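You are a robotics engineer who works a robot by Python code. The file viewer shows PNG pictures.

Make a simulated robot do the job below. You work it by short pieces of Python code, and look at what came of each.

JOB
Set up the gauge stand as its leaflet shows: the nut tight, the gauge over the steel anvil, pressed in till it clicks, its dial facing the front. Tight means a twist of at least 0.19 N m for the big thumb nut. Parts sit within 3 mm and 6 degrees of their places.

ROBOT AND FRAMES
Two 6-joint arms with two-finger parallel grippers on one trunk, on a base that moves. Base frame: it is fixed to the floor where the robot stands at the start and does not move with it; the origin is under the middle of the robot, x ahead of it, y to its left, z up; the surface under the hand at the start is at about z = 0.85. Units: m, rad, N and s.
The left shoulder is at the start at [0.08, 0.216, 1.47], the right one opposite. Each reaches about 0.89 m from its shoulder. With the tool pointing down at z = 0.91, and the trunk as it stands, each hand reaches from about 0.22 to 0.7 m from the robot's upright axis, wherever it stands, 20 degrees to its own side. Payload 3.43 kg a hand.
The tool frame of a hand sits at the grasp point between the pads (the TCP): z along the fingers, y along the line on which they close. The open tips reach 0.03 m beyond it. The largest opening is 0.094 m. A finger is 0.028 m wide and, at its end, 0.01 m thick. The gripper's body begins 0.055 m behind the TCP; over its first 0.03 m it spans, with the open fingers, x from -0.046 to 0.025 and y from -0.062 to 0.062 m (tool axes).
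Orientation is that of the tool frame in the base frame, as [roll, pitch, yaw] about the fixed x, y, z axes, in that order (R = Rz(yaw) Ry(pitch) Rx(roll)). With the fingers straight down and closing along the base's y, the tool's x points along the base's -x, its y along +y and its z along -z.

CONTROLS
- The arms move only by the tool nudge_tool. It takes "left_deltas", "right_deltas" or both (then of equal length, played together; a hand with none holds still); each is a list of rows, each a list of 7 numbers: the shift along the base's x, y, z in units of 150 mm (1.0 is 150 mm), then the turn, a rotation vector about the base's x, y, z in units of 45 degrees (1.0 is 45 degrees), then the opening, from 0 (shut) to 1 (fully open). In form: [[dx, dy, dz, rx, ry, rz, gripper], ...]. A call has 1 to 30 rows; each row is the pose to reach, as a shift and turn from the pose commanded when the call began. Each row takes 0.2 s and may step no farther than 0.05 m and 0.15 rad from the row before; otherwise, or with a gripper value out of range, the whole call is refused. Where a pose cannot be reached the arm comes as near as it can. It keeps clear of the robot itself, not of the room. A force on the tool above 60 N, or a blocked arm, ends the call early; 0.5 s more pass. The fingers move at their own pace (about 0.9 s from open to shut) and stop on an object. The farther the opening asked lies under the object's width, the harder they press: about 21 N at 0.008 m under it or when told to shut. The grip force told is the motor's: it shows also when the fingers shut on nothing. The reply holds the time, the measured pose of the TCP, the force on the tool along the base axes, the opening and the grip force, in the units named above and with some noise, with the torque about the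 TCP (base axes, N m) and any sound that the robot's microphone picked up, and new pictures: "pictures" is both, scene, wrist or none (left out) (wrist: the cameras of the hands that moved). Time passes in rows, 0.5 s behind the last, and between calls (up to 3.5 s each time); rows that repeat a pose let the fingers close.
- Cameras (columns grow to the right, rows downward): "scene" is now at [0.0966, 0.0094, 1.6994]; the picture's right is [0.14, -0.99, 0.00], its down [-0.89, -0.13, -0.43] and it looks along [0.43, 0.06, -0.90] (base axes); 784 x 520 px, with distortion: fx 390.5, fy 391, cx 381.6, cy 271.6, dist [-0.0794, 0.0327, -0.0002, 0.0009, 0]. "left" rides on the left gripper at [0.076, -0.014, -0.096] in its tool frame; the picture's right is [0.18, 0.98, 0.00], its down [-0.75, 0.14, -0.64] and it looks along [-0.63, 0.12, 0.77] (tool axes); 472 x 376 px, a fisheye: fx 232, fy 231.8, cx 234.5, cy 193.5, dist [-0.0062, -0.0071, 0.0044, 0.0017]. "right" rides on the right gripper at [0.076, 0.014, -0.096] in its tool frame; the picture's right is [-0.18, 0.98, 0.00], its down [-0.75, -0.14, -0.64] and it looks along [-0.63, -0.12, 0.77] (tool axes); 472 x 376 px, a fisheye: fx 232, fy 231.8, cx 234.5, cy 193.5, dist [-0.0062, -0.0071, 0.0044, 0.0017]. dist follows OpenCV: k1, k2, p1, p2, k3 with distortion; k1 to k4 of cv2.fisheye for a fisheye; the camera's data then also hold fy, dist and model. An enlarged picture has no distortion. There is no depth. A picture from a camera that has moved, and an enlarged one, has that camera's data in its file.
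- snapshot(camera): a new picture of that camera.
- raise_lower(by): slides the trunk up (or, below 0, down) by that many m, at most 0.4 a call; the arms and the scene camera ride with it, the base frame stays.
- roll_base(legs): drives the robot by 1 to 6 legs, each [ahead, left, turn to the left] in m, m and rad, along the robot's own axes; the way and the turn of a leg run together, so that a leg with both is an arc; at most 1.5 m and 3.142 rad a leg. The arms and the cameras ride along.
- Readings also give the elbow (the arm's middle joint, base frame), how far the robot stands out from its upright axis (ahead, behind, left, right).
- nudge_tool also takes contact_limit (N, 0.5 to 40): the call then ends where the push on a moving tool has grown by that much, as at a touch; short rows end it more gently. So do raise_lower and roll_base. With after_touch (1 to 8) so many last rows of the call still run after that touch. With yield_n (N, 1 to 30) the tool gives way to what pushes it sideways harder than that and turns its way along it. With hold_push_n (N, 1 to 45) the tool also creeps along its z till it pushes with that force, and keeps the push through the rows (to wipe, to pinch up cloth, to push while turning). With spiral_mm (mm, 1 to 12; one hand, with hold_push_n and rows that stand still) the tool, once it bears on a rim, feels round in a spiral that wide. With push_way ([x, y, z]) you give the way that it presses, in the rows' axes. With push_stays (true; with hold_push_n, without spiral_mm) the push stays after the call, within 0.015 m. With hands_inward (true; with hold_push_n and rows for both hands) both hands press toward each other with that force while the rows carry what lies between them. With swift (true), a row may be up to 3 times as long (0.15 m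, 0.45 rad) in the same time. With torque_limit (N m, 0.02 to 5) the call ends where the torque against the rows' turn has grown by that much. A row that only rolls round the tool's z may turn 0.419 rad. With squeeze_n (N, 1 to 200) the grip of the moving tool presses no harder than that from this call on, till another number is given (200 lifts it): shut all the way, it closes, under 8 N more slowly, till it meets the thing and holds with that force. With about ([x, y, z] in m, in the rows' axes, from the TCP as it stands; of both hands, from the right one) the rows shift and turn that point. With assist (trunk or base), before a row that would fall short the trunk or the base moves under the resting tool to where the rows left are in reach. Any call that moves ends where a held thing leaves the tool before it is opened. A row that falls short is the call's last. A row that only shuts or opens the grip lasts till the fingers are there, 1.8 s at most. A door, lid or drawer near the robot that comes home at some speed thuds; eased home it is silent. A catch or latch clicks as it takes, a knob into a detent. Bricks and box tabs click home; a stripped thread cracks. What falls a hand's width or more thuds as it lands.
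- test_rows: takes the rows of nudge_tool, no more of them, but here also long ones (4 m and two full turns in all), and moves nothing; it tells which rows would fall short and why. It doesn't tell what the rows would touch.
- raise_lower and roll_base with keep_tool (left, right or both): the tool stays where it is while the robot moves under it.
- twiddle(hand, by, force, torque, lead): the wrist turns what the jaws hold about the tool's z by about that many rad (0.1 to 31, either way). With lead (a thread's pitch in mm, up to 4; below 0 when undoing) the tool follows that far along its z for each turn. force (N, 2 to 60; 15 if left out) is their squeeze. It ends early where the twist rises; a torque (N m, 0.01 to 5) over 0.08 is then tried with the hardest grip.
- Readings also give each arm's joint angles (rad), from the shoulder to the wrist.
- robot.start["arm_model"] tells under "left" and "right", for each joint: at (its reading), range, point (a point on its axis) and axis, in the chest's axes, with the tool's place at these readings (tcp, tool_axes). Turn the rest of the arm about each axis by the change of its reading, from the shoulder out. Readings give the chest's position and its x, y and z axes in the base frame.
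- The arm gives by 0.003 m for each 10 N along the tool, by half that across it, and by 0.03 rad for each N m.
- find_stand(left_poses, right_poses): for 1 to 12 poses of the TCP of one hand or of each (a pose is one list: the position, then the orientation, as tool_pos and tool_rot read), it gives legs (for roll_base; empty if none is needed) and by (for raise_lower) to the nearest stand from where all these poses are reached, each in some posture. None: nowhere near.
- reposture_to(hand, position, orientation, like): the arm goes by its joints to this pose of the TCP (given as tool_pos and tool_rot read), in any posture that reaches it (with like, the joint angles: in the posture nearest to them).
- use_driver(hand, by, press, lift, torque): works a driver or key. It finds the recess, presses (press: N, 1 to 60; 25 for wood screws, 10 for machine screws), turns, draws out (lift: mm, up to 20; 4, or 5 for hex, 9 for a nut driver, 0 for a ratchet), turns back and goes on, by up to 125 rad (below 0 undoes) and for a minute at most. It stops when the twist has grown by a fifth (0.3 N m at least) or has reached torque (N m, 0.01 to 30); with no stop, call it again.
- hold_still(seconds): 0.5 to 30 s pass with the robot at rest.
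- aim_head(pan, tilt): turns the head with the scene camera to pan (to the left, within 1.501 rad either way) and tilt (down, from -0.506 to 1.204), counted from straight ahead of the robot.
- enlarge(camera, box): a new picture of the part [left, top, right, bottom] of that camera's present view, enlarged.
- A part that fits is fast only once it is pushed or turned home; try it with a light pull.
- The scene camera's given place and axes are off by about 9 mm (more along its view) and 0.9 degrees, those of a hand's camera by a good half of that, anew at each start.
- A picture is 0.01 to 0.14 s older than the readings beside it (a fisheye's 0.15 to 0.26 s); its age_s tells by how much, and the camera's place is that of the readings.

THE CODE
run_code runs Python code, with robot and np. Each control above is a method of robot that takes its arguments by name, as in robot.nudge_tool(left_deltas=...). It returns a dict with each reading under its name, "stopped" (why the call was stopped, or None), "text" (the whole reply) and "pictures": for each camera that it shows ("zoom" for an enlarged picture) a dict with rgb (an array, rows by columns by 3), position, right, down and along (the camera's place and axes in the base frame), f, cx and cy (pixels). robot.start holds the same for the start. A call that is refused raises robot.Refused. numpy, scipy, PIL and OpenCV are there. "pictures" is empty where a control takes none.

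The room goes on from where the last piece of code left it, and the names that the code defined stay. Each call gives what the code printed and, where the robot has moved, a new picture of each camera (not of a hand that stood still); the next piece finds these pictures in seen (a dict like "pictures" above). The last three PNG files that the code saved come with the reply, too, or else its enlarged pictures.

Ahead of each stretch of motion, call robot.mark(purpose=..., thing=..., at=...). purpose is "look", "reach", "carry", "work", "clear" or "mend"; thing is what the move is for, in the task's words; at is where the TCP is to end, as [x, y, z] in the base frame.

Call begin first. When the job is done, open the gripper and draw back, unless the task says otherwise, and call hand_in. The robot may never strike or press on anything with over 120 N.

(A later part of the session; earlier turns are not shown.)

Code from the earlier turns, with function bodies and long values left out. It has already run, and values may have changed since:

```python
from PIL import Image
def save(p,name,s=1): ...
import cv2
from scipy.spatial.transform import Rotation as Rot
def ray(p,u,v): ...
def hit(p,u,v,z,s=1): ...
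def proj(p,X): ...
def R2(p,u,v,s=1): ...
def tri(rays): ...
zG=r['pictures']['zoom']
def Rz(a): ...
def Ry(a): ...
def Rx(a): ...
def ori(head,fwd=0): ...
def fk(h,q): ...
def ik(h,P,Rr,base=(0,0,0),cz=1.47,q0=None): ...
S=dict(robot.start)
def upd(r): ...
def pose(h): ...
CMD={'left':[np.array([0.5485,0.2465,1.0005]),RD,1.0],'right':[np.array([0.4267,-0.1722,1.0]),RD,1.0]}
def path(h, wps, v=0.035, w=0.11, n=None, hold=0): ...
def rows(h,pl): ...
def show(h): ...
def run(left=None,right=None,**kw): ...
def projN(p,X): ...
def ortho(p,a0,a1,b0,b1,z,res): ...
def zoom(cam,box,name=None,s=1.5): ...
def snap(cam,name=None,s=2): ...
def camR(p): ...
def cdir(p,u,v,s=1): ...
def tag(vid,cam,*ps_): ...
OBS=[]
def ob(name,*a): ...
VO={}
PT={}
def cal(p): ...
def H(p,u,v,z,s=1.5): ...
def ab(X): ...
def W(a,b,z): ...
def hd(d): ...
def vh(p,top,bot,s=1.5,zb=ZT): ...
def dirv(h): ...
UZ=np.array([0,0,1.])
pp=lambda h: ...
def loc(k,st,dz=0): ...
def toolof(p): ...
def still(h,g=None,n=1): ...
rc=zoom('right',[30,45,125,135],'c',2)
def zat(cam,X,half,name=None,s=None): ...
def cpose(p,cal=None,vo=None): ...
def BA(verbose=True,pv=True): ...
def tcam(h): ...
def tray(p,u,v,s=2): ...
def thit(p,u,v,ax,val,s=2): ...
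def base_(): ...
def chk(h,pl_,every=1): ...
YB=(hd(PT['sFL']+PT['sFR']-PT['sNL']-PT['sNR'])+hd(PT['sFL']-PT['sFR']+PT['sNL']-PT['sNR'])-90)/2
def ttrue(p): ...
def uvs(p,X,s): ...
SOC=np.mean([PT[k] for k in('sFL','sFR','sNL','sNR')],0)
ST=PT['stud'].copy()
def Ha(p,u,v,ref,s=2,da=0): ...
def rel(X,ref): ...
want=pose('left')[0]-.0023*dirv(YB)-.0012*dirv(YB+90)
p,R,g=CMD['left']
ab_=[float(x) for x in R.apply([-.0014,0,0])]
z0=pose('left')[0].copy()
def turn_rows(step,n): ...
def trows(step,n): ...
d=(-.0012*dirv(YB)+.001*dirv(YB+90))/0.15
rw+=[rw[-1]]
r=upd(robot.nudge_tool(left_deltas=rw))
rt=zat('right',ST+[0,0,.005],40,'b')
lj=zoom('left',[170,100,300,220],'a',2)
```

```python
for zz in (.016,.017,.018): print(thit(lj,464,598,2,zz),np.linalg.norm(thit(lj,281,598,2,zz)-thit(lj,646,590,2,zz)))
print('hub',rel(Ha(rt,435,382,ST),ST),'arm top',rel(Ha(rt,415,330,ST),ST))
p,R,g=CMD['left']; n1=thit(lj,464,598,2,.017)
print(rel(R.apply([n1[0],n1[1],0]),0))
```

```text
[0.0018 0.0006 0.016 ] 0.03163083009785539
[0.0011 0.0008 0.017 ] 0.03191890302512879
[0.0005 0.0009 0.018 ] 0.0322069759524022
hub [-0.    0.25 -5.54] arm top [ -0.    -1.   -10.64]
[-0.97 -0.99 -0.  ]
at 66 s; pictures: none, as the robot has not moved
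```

```python
p,R,g=CMD['left']; p=p-.0006*dirv(YB)-.0004*dirv(YB+90)+[0,0,.0014]
r=run(left=[(p,R,g)])
z0=pose('left')[0].copy()
r=upd(robot.twiddle(hand='left',by=31,force=15,torque=0.3,lead=1.5)); CMD['left']=[*pose('left'),S['left_opening']/.094]; show('left'); print(r['stopped'],{k:r[k] for k in r if k not in robot.start}); print(rel(pose('left')[0],z0))
rt=zat('right',ST+[0,0,-.005],40,'b'); tag('r8','right',rt)
lj=zoom('left',[170,100,300,220],'a',2); tag('l15','left',lj)
```

```text
left t 66.7 pos [ 0.6512 -0.2304  1.0162] dcmd mm [1.7 0.8 1. ] drot deg [-0.11 -0.02 -0.34] F [0.7, 0.6, -0.5] T [-0.02, 0.02, 0.01] open 0.0417 0.1 q [-0.778, 0.653, 0.0, 1.087, 0.0, -1.742, 2.105]
stopped: None | {"left joints allow a turn about the tool's z of": [5.061, -0.873]}
left t 128.2 pos [ 0.6501 -0.23    1.0099] dcmd mm [0. 0. 0.] drot deg [0. 0. 0.] F [-0.1, 0.1, 0.7] T [-0.01, -0.03, 0.02] open 0.0473 0.1 q [-0.775, 0.658, 0.0, 1.059, 0.005, -1.73, -2.046]
the twist at the wrist rose to the torque asked for {'left_mean force': [-0.15, 0.01, -0.22], 'right_mean force': [-0.05, 0.05, -0.16], 'fingers rolled': 26.005, 'strokes': 10}
[-0.87  0.78 -6.3 ]
at 128 s; pictures: scene, left, b.png, a.png
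```

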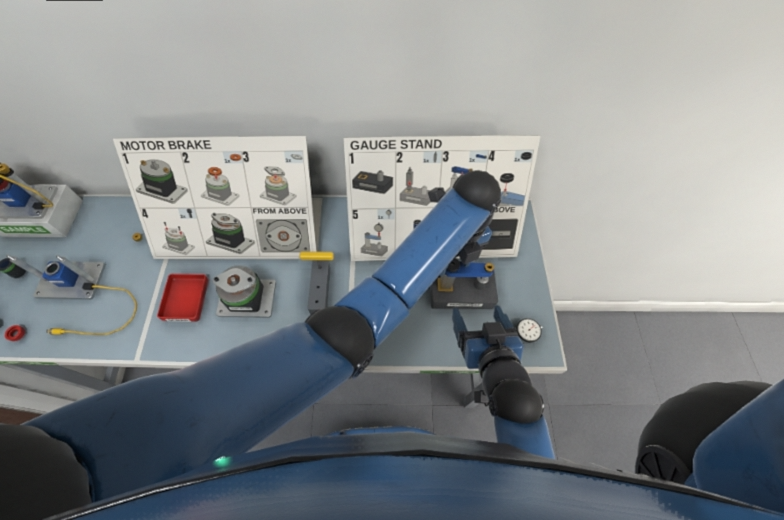

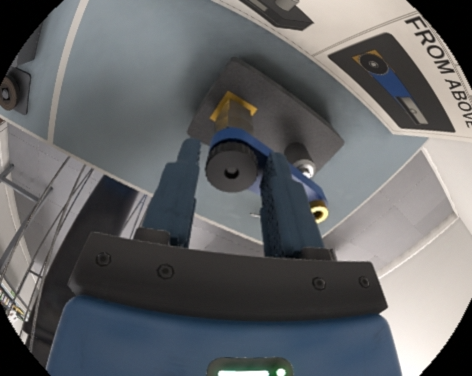

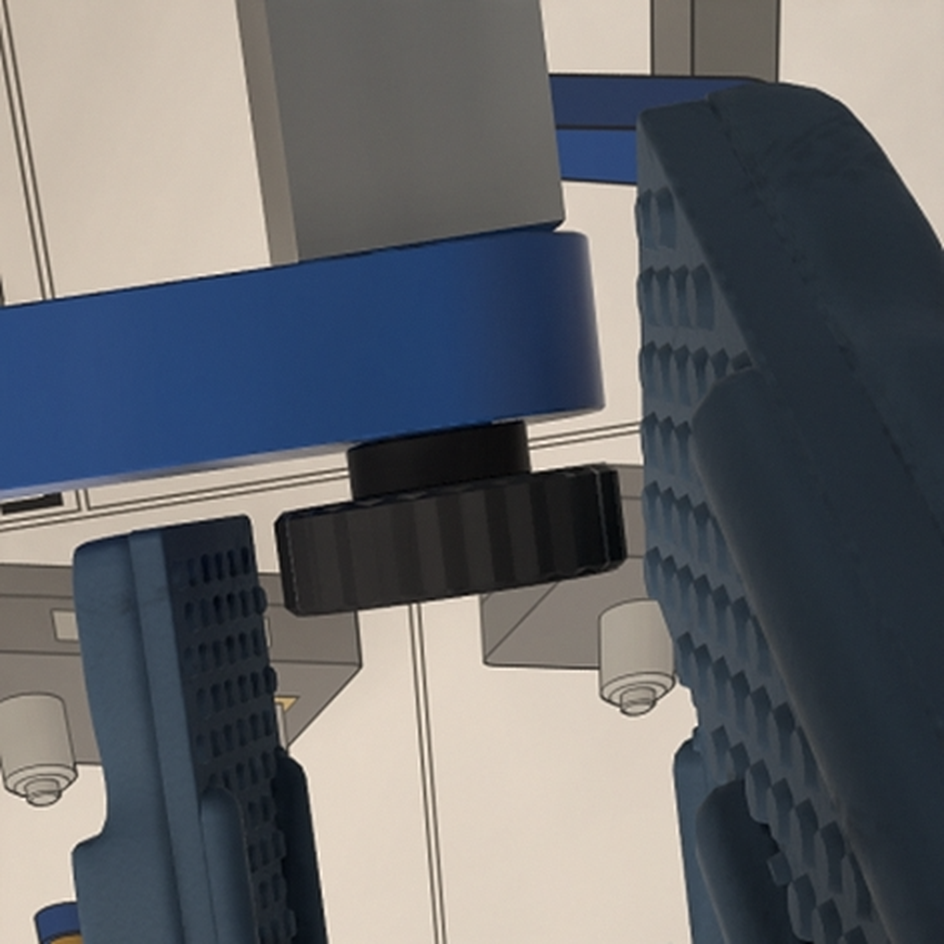

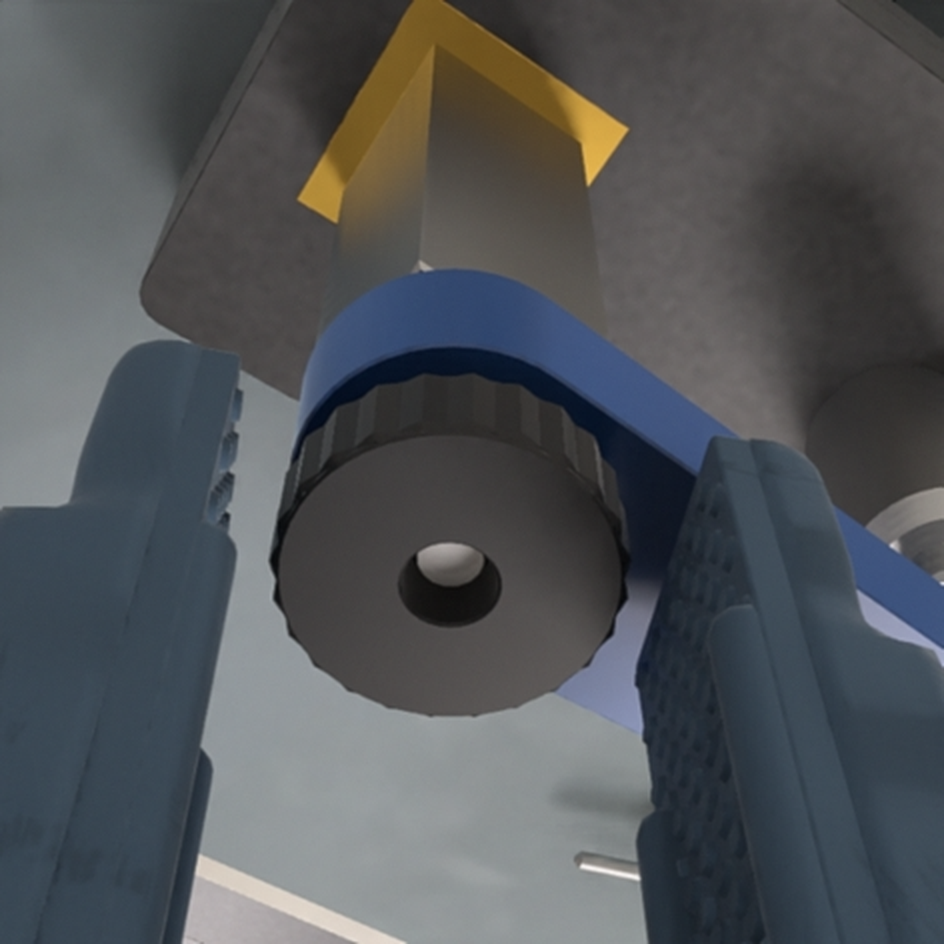

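```python
ru=zat('right',SOC+[0,0,.075]+.04*dirv(YB-90),65,'a'); tag('r8','right',ru)
rv=zoom('right',[10,0,115,100],'b',2); tag('r8','right',rv)
sl=zat('scene',[.65,-.37,.92],50,'c'); tag('s3','scene',sl)
```

```text
at 128 s; pictures: a.png, b.png, c.png
```

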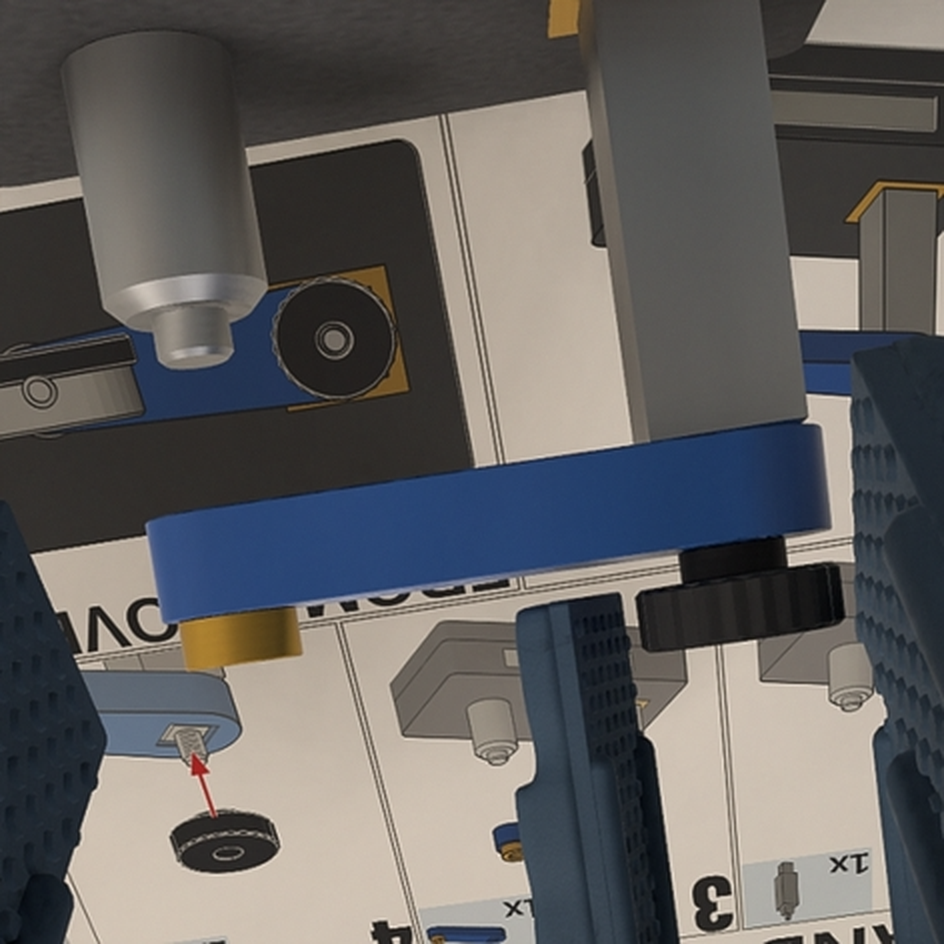

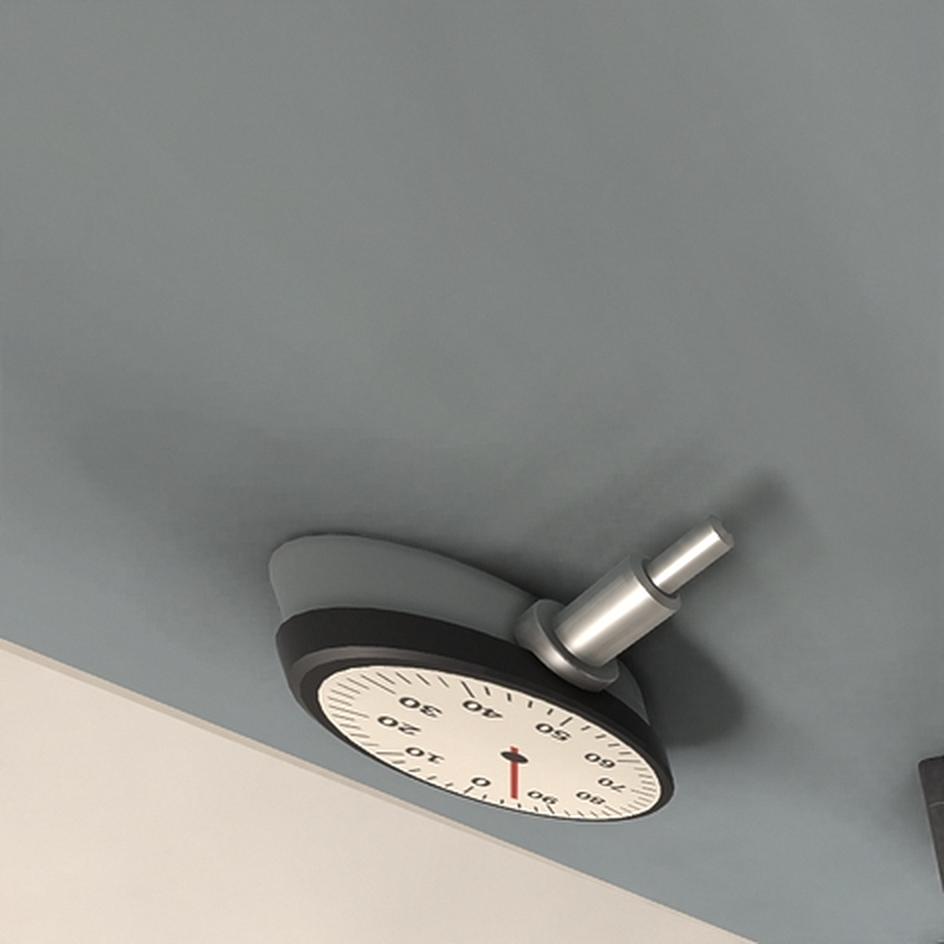

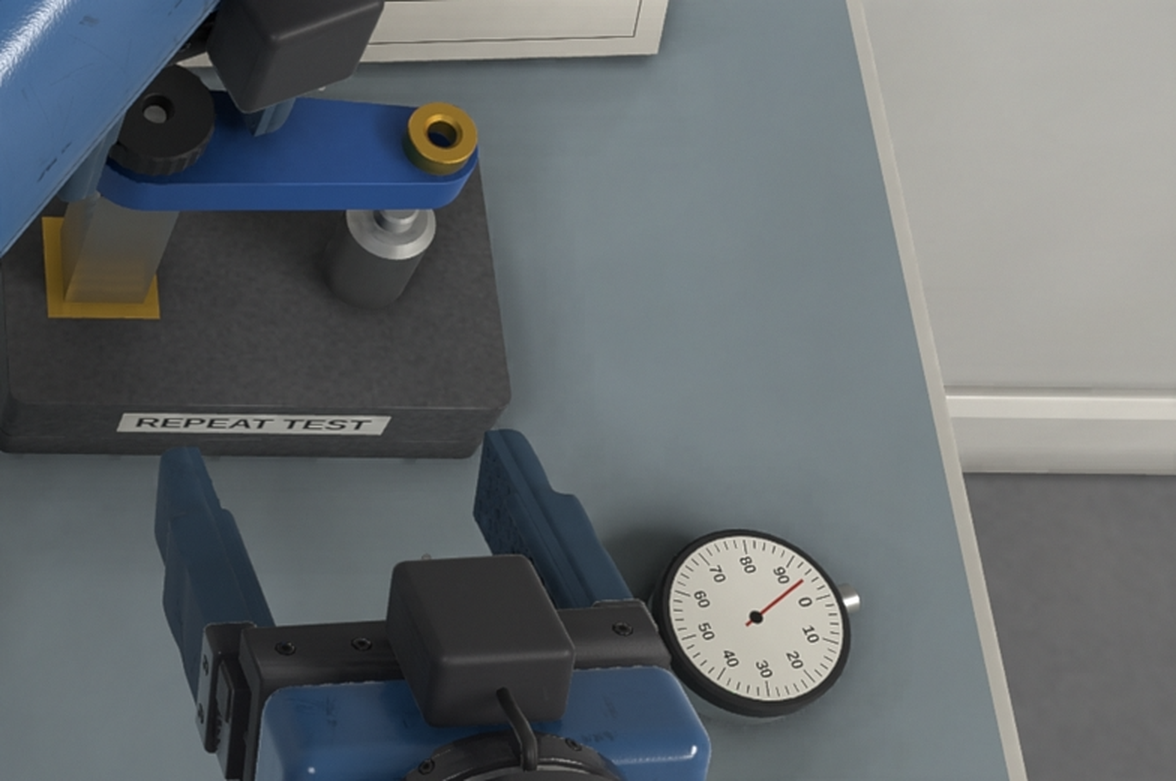

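```python
ob('gC',(rv,514,757,2),(sl,756,617,1.5));ob('gN',(rv,514,798,2),(sl,803,580,1.5));ob('gT',(rv,726,530,2));ob('B',(ru,245,663,2),(sl,442,131,1.5))
ob('g0',(rv,471,793,2),(sl,827,604,1.5),(zG,613,260,1.5),(rc,457,676,2));ob('g50',(rv,562,725,2),(sl,685,633,1.5),(zG,542,396,1.5),(rc,572,600,2))
ob('g80',(sl,746,554,1.5),(zG,506,274,1.5),(rc,576,727,2));ob('g30',(rv,395,691,2),(sl,767,681,1.5),(zG,650,381,1.5),(rc,442,536,2))
BA(('gC','gN','gT','g0','g50','g80','g30','B','anv'),False)
hG=hd(PT['gC']-PT['gT']);print(hG,hd(PT['g0']-PT['g50']),np.linalg.norm((PT['gC']-PT['gT'])[:2]), rel(PT['B'],PT['anv']), rel(PT['B'],SOC))
zf=np.mean([PT[k][2] for k in('g0','g50','g80','g30')]);GC=np.mean([PT[k] for k in('g0','g50','g80','g30')],0);print(zf,GC)
def circ(C,ax,r_,n=90):
    ax=np.array(ax,float);u=np.cross(ax,[.3,.2,.9]);u/=np.linalg.norm(u);v=np.cross(ax,u);t=np.linspace(0,2*np.pi,n);return C+r_*(np.outer(np.cos(t),u)+np.outer(np.sin(t),v))
def overlay(p,curves,name,s=2):
    im=np.array(Image.fromarray(p['rgb']).resize((int(p['rgb'].shape[1]*s),int(p['rgb'].shape[0]*s)),Image.LANCZOS))
    for c in curves: cv2.polylines(im,[np.round(uvs(p,c,s)*16).astype(np.int32)],False,(0,255,0),1,cv2.LINE_AA,4)
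    Image.fromarray(im).save(name+'.png')
zs_=PT['gT'][2]; A0=np.r_[GC[:2],zs_]; dG=dirv(hG)
cv=[circ(GC-[0,0,.0015],UZ,.0285),circ(GC-[0,0,.009],UZ,.0285),circ(np.r_[GC[:2],.85],UZ,.0275),circ(A0-.032*dG,dG,.007),circ(A0-.059*dG,dG,.004),circ(A0-.078*dG,dG,.002)]
overlay(rv,cv,'a');overlay(rc,cv,'b');overlay(zG,cv,'c',1.5)
```

```text
cost 101.41976640755806 odo [0.0004 0.0007 0.0006] finger [0.0138 0.0009 0.0301]
scene [ 1.7 -4.  -3.3] [0.58 0.65 0.1 ] sd [1.1 1.4 1. ] [0.09 0.07 0.06]
left [ 0.8 -3.3  0.5] [ 0.08  0.25 -0.03] sd [0.3 0.4 0.7] [0.12 0.11 0.07]
right [2.9 2.6 6.6] [-0.33  0.03 -0.1 ] sd [0.3 0.4 0.5] [0.14 0.09 0.06]
B [ 0.6776 -0.3052  0.983 ] [0.7 0.4 0.6] [0.4 0.7]
anv [ 0.6792 -0.3041  0.9348] [0.7 0.4 0.7] [1.2 0.9 1.1]
g0 [ 0.6363 -0.4596  0.8723] [1.  0.9 1.3] [2.1 4.3 1.8 1.1]
g30 [ 0.6055 -0.4501  0.8724] [0.8 0.7 1. ] [0.4 0.7 0.8 0.9]
g50 [ 0.6107 -0.4267  0.8739] [0.9 0.8 1.1] [1.5 4.4 1.2 1.2]
g80 [ 0.6418 -0.436   0.8734] [1.1 0.9 1.6] [0.1 1.1 1.6]
gC [ 0.6236 -0.443   0.8731] [0.8 0.7 1.1] [0.8 0.5 0.6 0.2]
gN [ 0.6406 -0.4535  0.8727] [0.9 0.7 1.1] [0.5 0.2 0.5 0.2]
gT [ 0.5727 -0.3803  0.8617] [0.7 0.6 1.1] [0.7 0.8 0.5]
gTL [0.7832 0.0707 1.1095] [17.5  1.9 15.2] [0.8 0.6 0.4]
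-50.93742200034528 -52.07150693842406 0.0807533358257021 [-1.97 -0.39 48.14] [ -1.91 -79.97  93.2 ]
0.8729958853207079 [ 0.6236 -0.4431  0.873 ]
at 128 s; pictures: a.png, b.png, c.png
```

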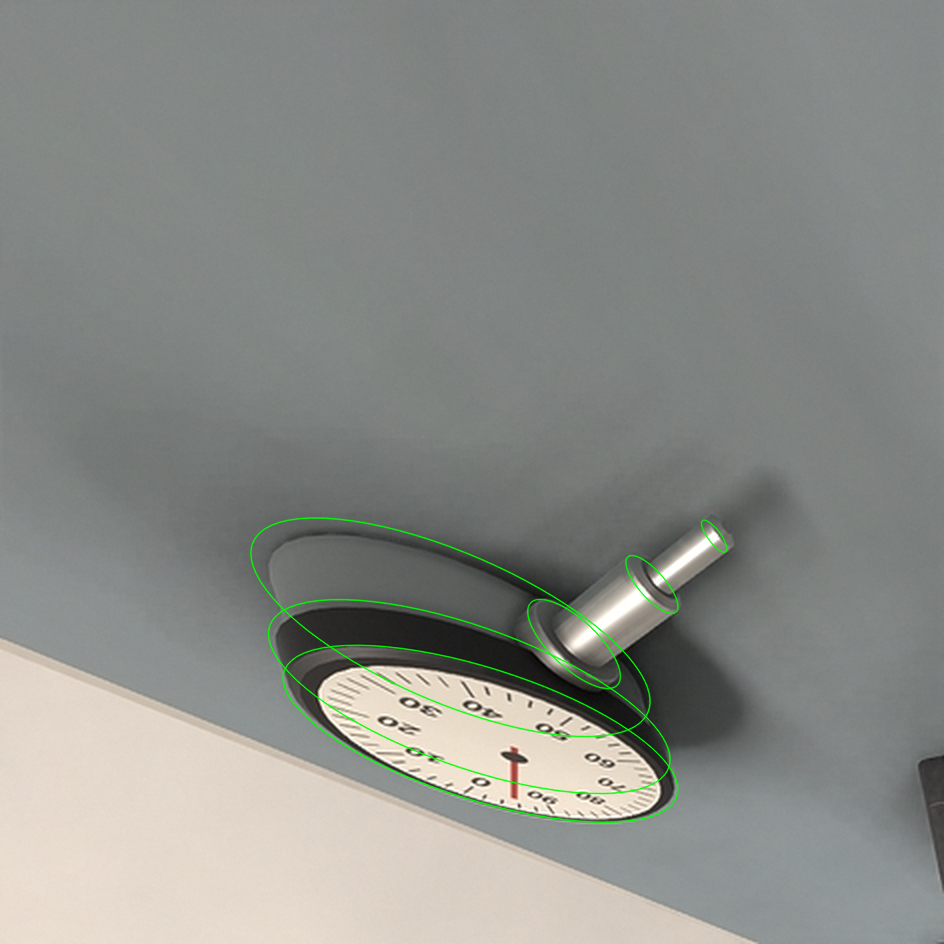

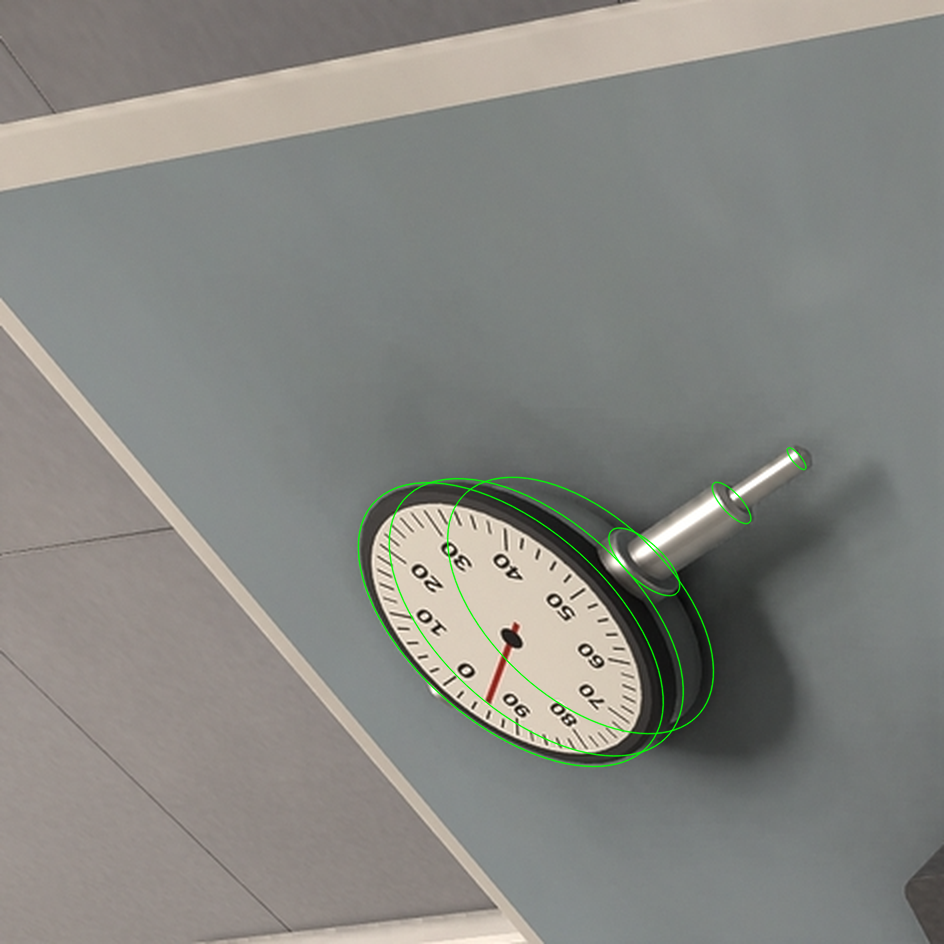

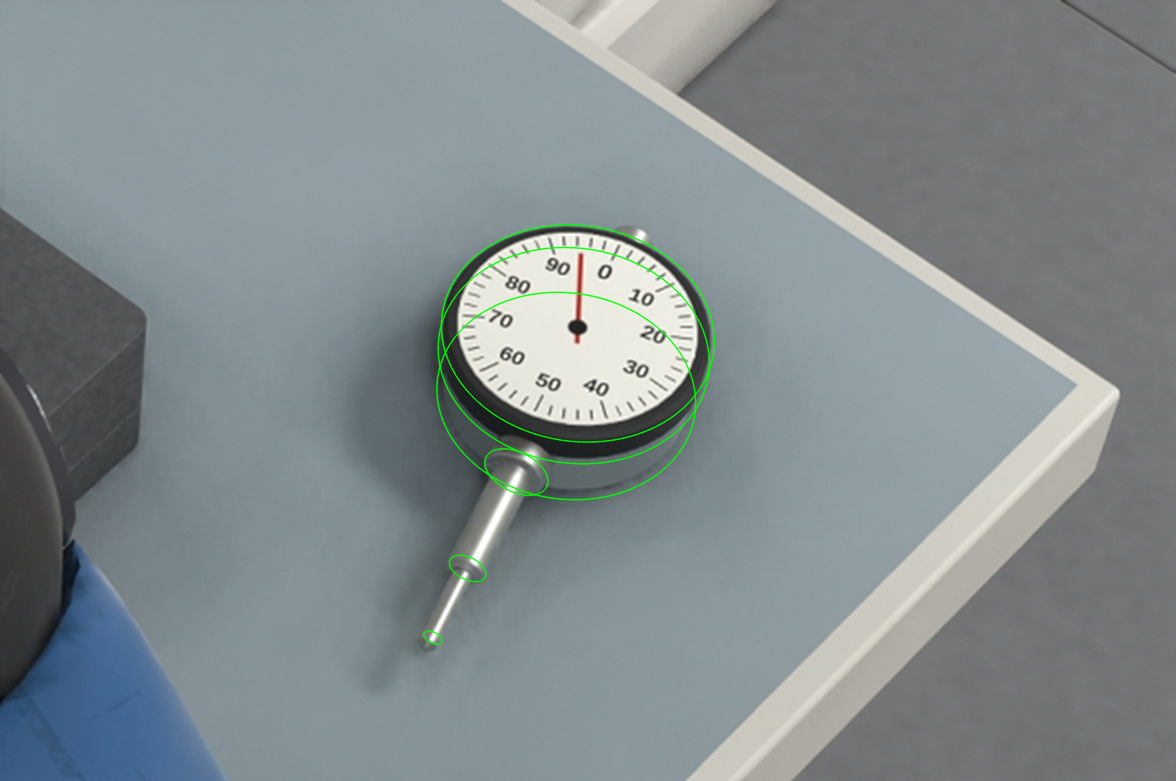

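```python
OBS[:]=[o for o in OBS if not(o[0] in('g0','g50') and o[1] is sl)]
RG=ori(hG,-25); GG=np.r_[GC[:2],.869]-RG.apply([0,0,.0195]); print(GG,ab(GG))
pr_=path('right',[(W(.395,-.59,.97),ori(-15,14),0.84),(GG+[0,0,.036]+.008*dG,RG,0.84)],v=0.03,w=0.115,hold=2)
ok=chk('right',pr_,3)
p,R,g=CMD['left']; LW=W(.49,-.33,1.05)
pl_=path('left',[(p+[0,0,.032],R,g),(LW,ori(-66,40),g)],v=0.02,w=0.115)
ok&=chk('left',pl_,3); print(len(pl_),len(pr_))
```

```text
[ 0.6288 -0.4495  0.8867] [ 0.4124 -0.6537  0.8867]
1 [ 0.3851 -0.5016  0.9948] [-0.01 -0.72  2.19 -0.03 -0.47  0.04] 0.0000
4 [ 0.3863 -0.5241  0.9912] [-0.03 -0.65  2.26 -0.21 -0.83  0.31] 0.0000
7 [ 0.3892 -0.5529  0.9835] [ 0.05 -0.51  2.26 -0.2  -1.24  0.39] 0.0000
10 [ 0.3933 -0.5807  0.9737] [ 0.19 -0.34  2.19 -0.14 -1.55  0.43] 0.0000
13 [ 0.3987 -0.6074  0.9617] [ 0.33 -0.19  2.06 -0.05 -1.78  0.5 ] 0.0000
16 [ 0.4054 -0.6332  0.9454] [ 0.49 -0.04  1.86  0.08 -1.93  0.6 ] 0.0000
19 [ 0.4128 -0.6563  0.9271] [ 0.63  0.09  1.61  0.25 -1.99  0.72] 0.0000
22 [ 0.4147 -0.6614  0.9227] [ 0.67  0.12  1.55  0.29 -2.    0.75] 0.0000
23 [ 0.4147 -0.6614  0.9227] [ 0.67  0.12  1.55  0.29 -2.    0.75] 0.0000
every row is in reach
1 [ 0.515  -0.4586  1.0143] [-0.77  0.65  1.07  0.01 -1.74 -2.05] 0.0000
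4 [ 0.5148 -0.4577  1.0435] [-0.77  0.66  1.16  0.01 -1.83 -2.04] 0.0000
7 [ 0.5123 -0.4447  1.0469] [-0.73  0.62  1.24  0.08 -1.85 -1.95] 0.0000
10 [ 0.507  -0.4175  1.0489] [-0.64  0.53  1.39  0.24 -1.87 -1.74] 0.0000
13 [ 0.4992 -0.3771  1.0498] [-0.5   0.38  1.58  0.47 -1.82 -1.42] 0.0000
16 [ 0.4907 -0.3337  1.05  ] [-0.35  0.21  1.75  0.65 -1.69 -1.12] 0.0000
17 [ 0.49 -0.33  1.05] [-0.33  0.19  1.76  0.66 -1.68 -1.1 ] 0.0000
every row is in reach
17 23
at 128 s; pictures: scene
```

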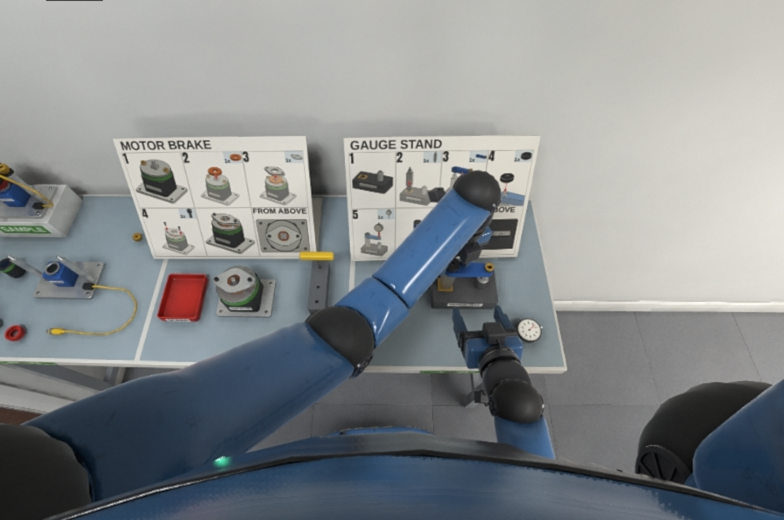

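```python
robot.mark(purpose='reach',thing='the gauge',at=[float(x) for x in GG])
r=run(left=pl_+[pl_[-1]]*(len(pr_)-len(pl_)),right=pr_)
rw_=zoom('right',[140,20,330,230],'a',2); tag('r9','right',rw_)
lk=zat('left',PT['B'],40,'b'); tag('l16','left',lk)
sm=zat('scene',SOC+[0,0,.06]+.04*dirv(YB-90),32,'c'); tag('s3','scene',sm)
```

```text
Traceback (most recent call last):
  File "code67", line 2, in <module>
    r=run(left=pl_+[pl_[-1]]*(len(pr_)-len(pl_)),right=pr_)
  File "code9", line 57, in run
    r=upd(robot.nudge_tool(**a,**kw))
          ~~~~~~~~~~~~~~~~^^^^^^^^^^
Refused: row 12 steps farther than a row can; nothing moved
at 128 s; pictures: scene
```

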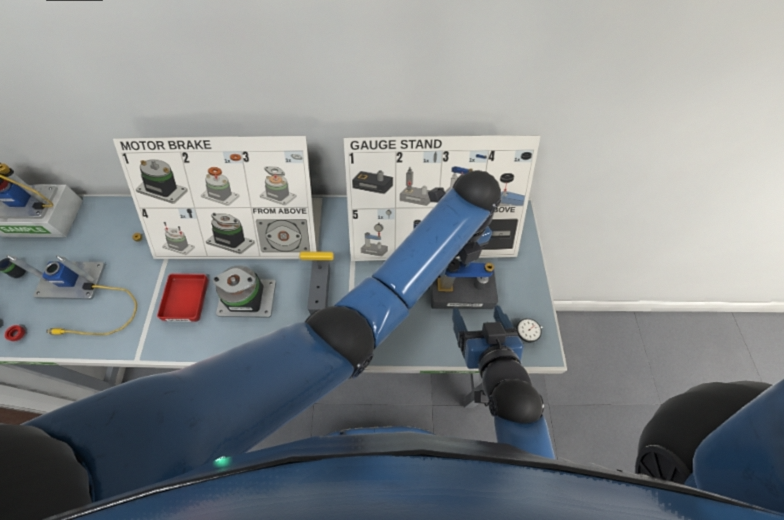

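```python
p,R,g=CMD['left']
pl_=path('left',[(p+[0,0,.032],R,g),(LW,ori(-66,40),g)],v=0.02,w=0.115,n=21,hold=2)
def steps(h,pl): 
    a=[tuple(CMD[h])]+pl; return max(np.linalg.norm(a[i+1][0]-a[i][0]) for i in range(len(pl))),max((a[i+1][1]*a[i][1].inv()).magnitude() for i in range(len(pl)))
print(steps('left',pl_),steps('right',pr_))
r=run(left=pl_,right=pr_)
rw_=zoom('right',[140,20,330,230],'a',2); tag('r9','right',rw_)
lk=zat('left',PT['B'],40,'b'); tag('l16','left',lk)
sm=zat('scene',SOC+[0,0,.06]+.04*dirv(YB-90),32,'c'); tag('s3','scene',sm)
```

```text
(np.float64(0.014295024759052533), 0.1479384307764209) (np.float64(0.010866189448920024), 0.11785547946708295)
left t 133.0 pos [ 0.5793 -0.1206  1.0525] dcmd mm [ 0.9 -0.2  2.5] drot deg [0.17 0.05 0.21] F [0.0, 0.0, 0.2] T [-0.05, 0.0, 0.02] open 0.0473 0.1 q [-0.337, 0.199, 0.0, 1.765, 0.658, -1.682, -1.086]
right t 133.0 pos [ 0.6344 -0.4566  0.9214] dcmd mm [ 0.6 -0.9 -1.3] drot deg [-0.2   0.21  0.22] F [0.2, -0.5, 0.2] T [-0.01, -0.02, -0.02] open 0.0795 0.1 q [0.665, 0.127, 0.0, 1.531, 0.286, -1.997, 0.74]
stopped: None | {'left_mean force': [0.06, 0.45, 0.43], 'right_mean force': [-0.31, -0.19, -0.04], "left joints allow a turn about the tool's z of": [1.92, -4.014], "right joints allow a turn about the tool's z of": [2.269, -3.665]}
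at 133 s; pictures: scene, right, left, a.png, b.png, c.png
```

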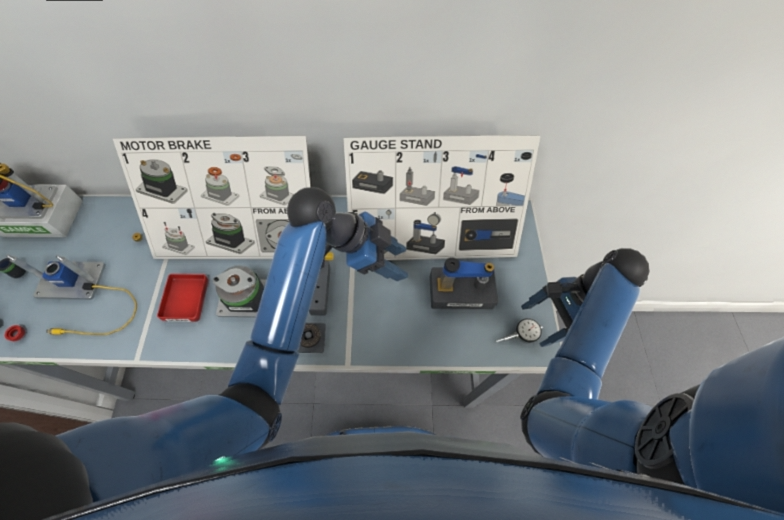

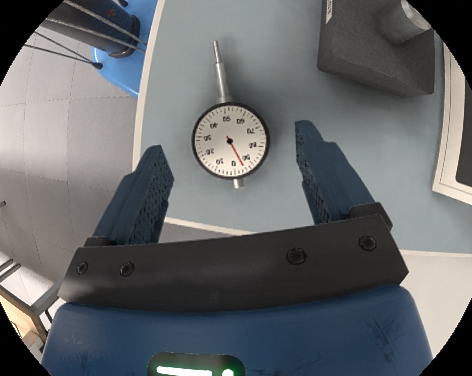

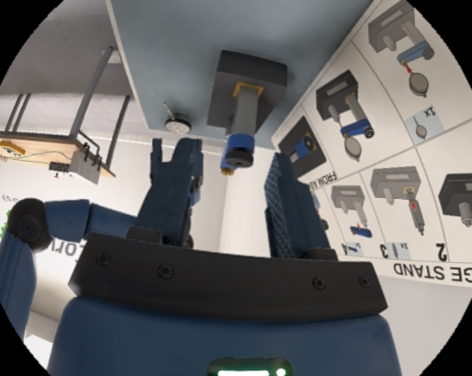

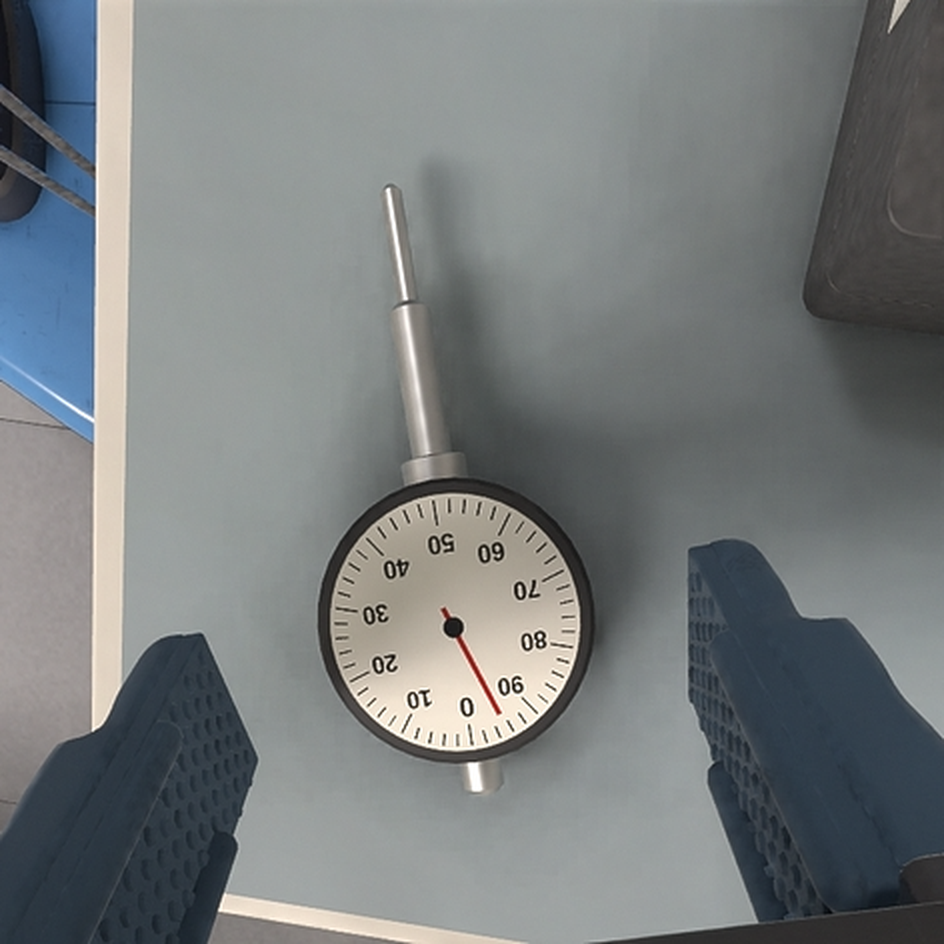

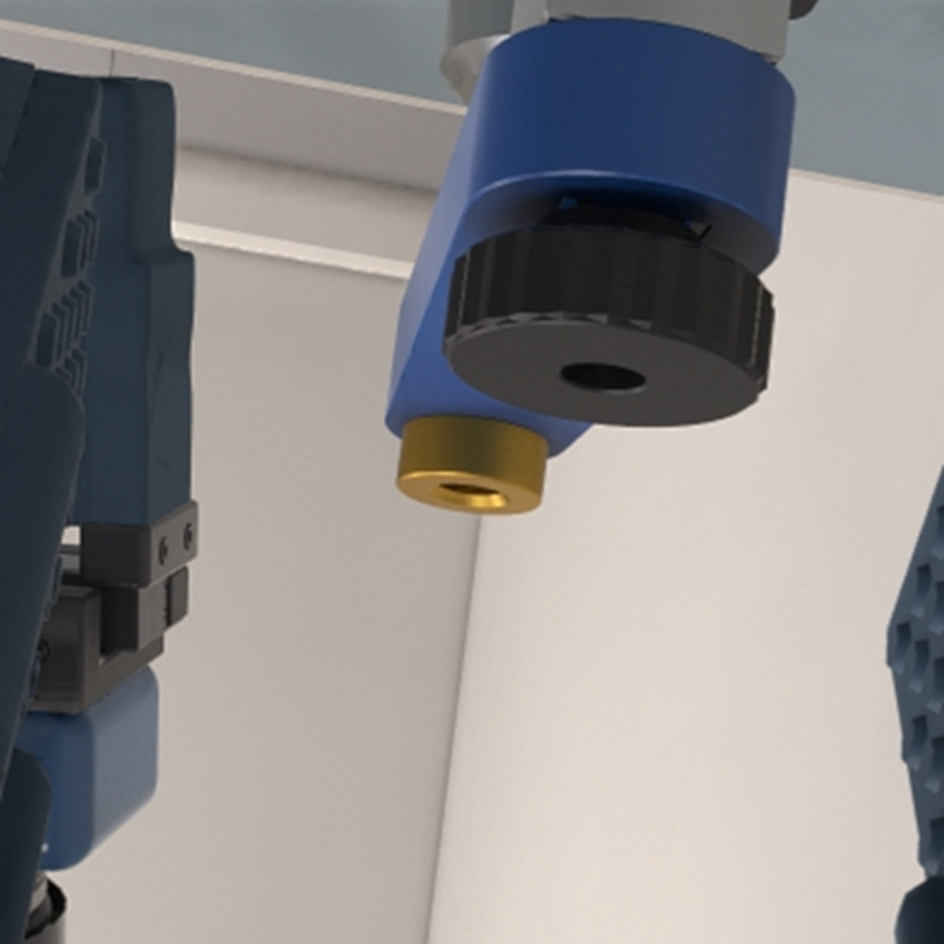

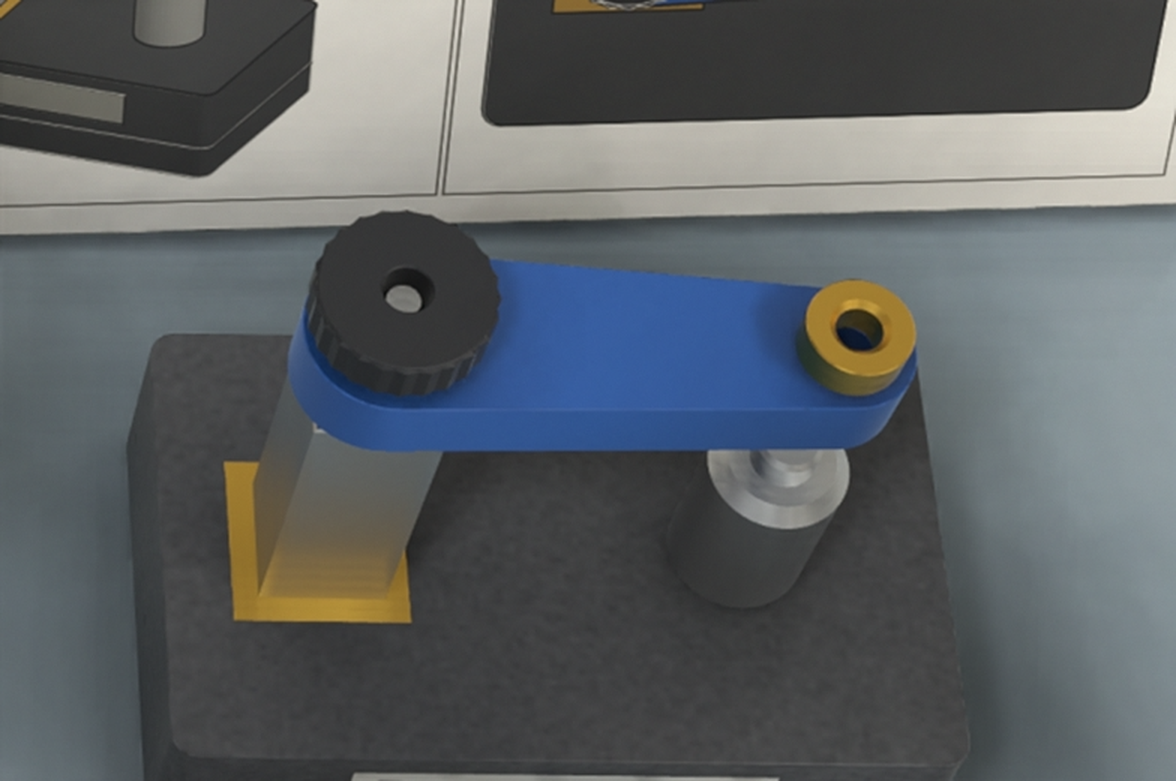

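```python
ll=zoom('left',[200,45,300,185],'b',2); tag('l16','left',ll)
ob('gC',(rw_,453.5,627,2));ob('gN',(rw_,499,714,2));ob('gT',(rw_,391,183,2));ob('g0',(rw_,470,724,2));ob('g50',(rw_,437,525,2));ob('g80',(rw_,550,644,2));ob('g30',(rw_,359,612,2))
BA(('gC','gT','g0','g50'),('r9',))
hG=hd(PT['gC']-PT['gT']);GC=np.mean([PT[k] for k in('g0','g50','g80','g30')],0);dG=dirv(hG);print(hG,GC)
RG=ori(hG,-25); GG=np.r_[GC[:2],.869]-RG.apply([0,0,.0195])-VO['r9'][:3]; print(GG)
if abs(hG+51)<2:
    r=run(right=path('right',[(GG+[0,0,.001],RG,0.78)],n=7,hold=1),contact_limit=5)
    rx=zoom('right',[140,20,330,230],'a',2); tag('r10','right',rx)
```

```text
cost 85.93745780701906 odo [0.0004 0.0007 0.0004] finger [0.0138 0.0009 0.0301]
scene [ 1.6 -4.  -3.3] [0.57 0.65 0.12] sd [1.  1.4 0.9] [0.09 0.07 0.06]
left [ 0.8 -3.3  0.3] [ 0.08  0.24 -0.02] sd [0.3 0.4 0.7] [0.12 0.11 0.07]
right [3.  2.6 6.5] [-0.31  0.02 -0.09] sd [0.3 0.4 0.4] [0.14 0.09 0.06]
r9 [ 0.9  0.2 -0.1  0.  -0.4  0.3]
g0 [ 0.6352 -0.4581  0.8738] [0.6 0.6 0.9] [1.5 0.4 0.8 0.7]
g50 [ 0.6108 -0.4276  0.8732] [0.6 0.5 0.7] [0.4 0.6 0.7 0.8]
gC [ 0.6229 -0.4428  0.8735] [0.6 0.5 0.8] [0.7 0.7 0.6 0.2 0.2]
gT [ 0.5721 -0.3799  0.8623] [0.5 0.4 0.7] [0.5 1.4 0.2 1.1]
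gTL [0.7832 0.0705 1.1094] [17.4  1.8 15.1] [0.8 0.6 0.4]
-51.0866020771392 [ 0.623  -0.4429  0.8734]
[ 0.6272 -0.4495  0.8868]
right t 135.1 pos [ 0.6266 -0.4507  0.8849] dcmd mm [-0.6 -1.2 -2.9] drot deg [-0.16  0.17 -0.06] F [-0.1, 0.3, -0.2] T [-0.02, -0.01, 0.01] open 0.0737 0.0 q [0.656, 0.106, 0.0, 1.443, 0.281, -1.89, 0.726]
stopped: None | {"right joints allow a turn about the tool's z of": [2.269, -3.665]}
at 135 s; pictures: scene, right, b.png, a.png
```

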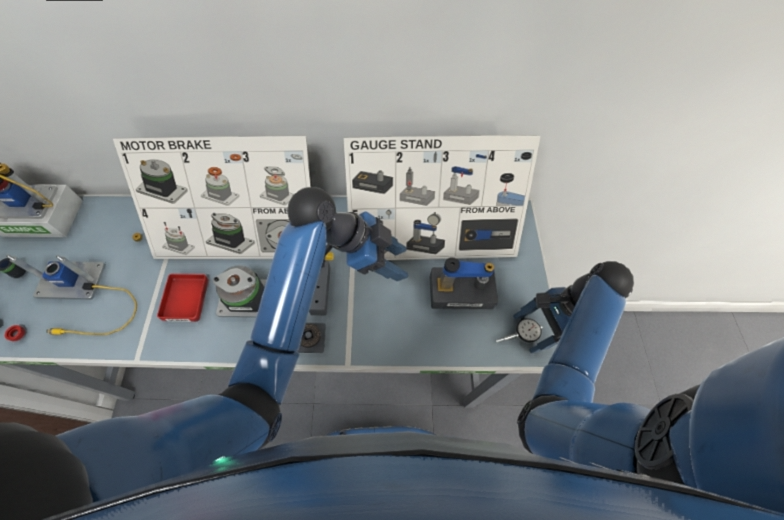

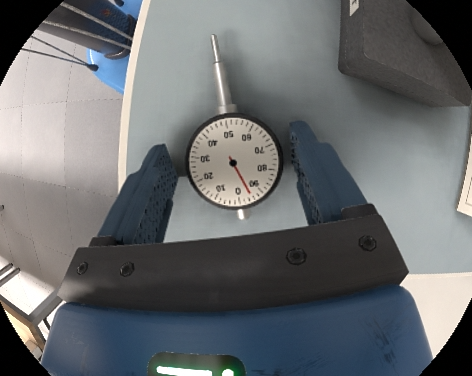

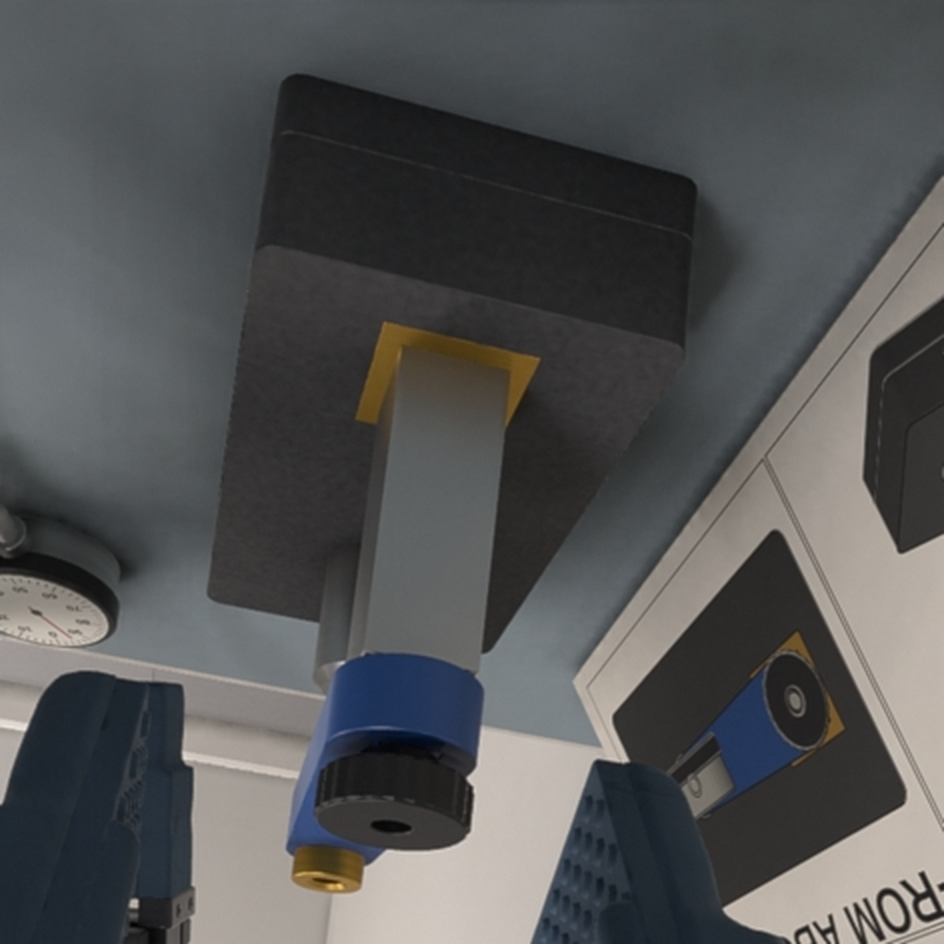

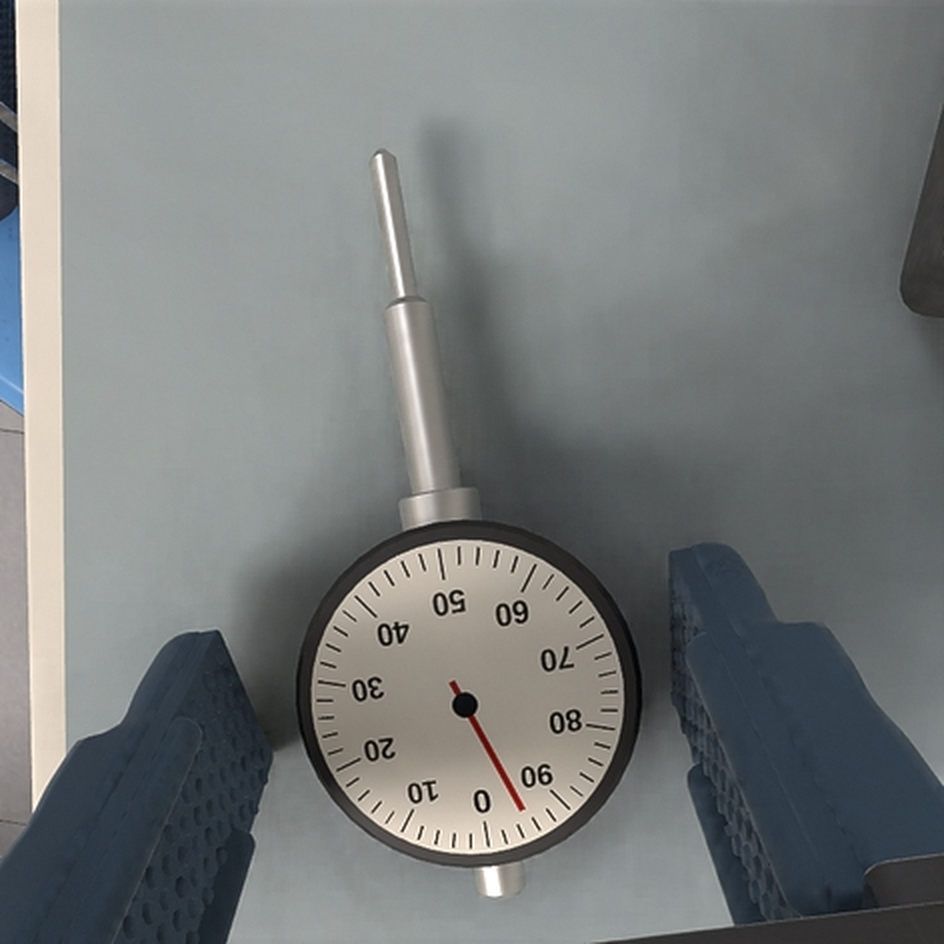

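```python
ob('gC',(rx,464,704.5,2));ob('gN',(rx,521,810,2));ob('gT',(rx,381,148,2));ob('g0',(rx,485,821,2));ob('g50',(rx,444,579,2));ob('g80',(rx,586,725,2));ob('g30',(rx,347,686,2))
r=run(right=still('right',0.0))
ry=zoom('right',[140,20,330,230],'a',2); tag('r11','right',ry)
```

```text
right t 136.3 pos [ 0.6263 -0.4511  0.885 ] dcmd mm [-0.9 -1.6 -2.8] drot deg [-0.11  0.29 -0.03] F [-0.1, 0.4, 1.6] T [-0.05, 0.0, 0.02] open 0.0552 20.8 q [0.66, 0.106, 0.0, 1.443, 0.281, -1.89, 0.724]
stopped: None | {'left_mean force': [-0.01, -0.17, -0.2], 'right_mean force': [0.07, 0.22, 0.41], "right joints allow a turn about the tool's z of": [2.269, -3.665]}
at 136 s; pictures: scene, right, a.png
```

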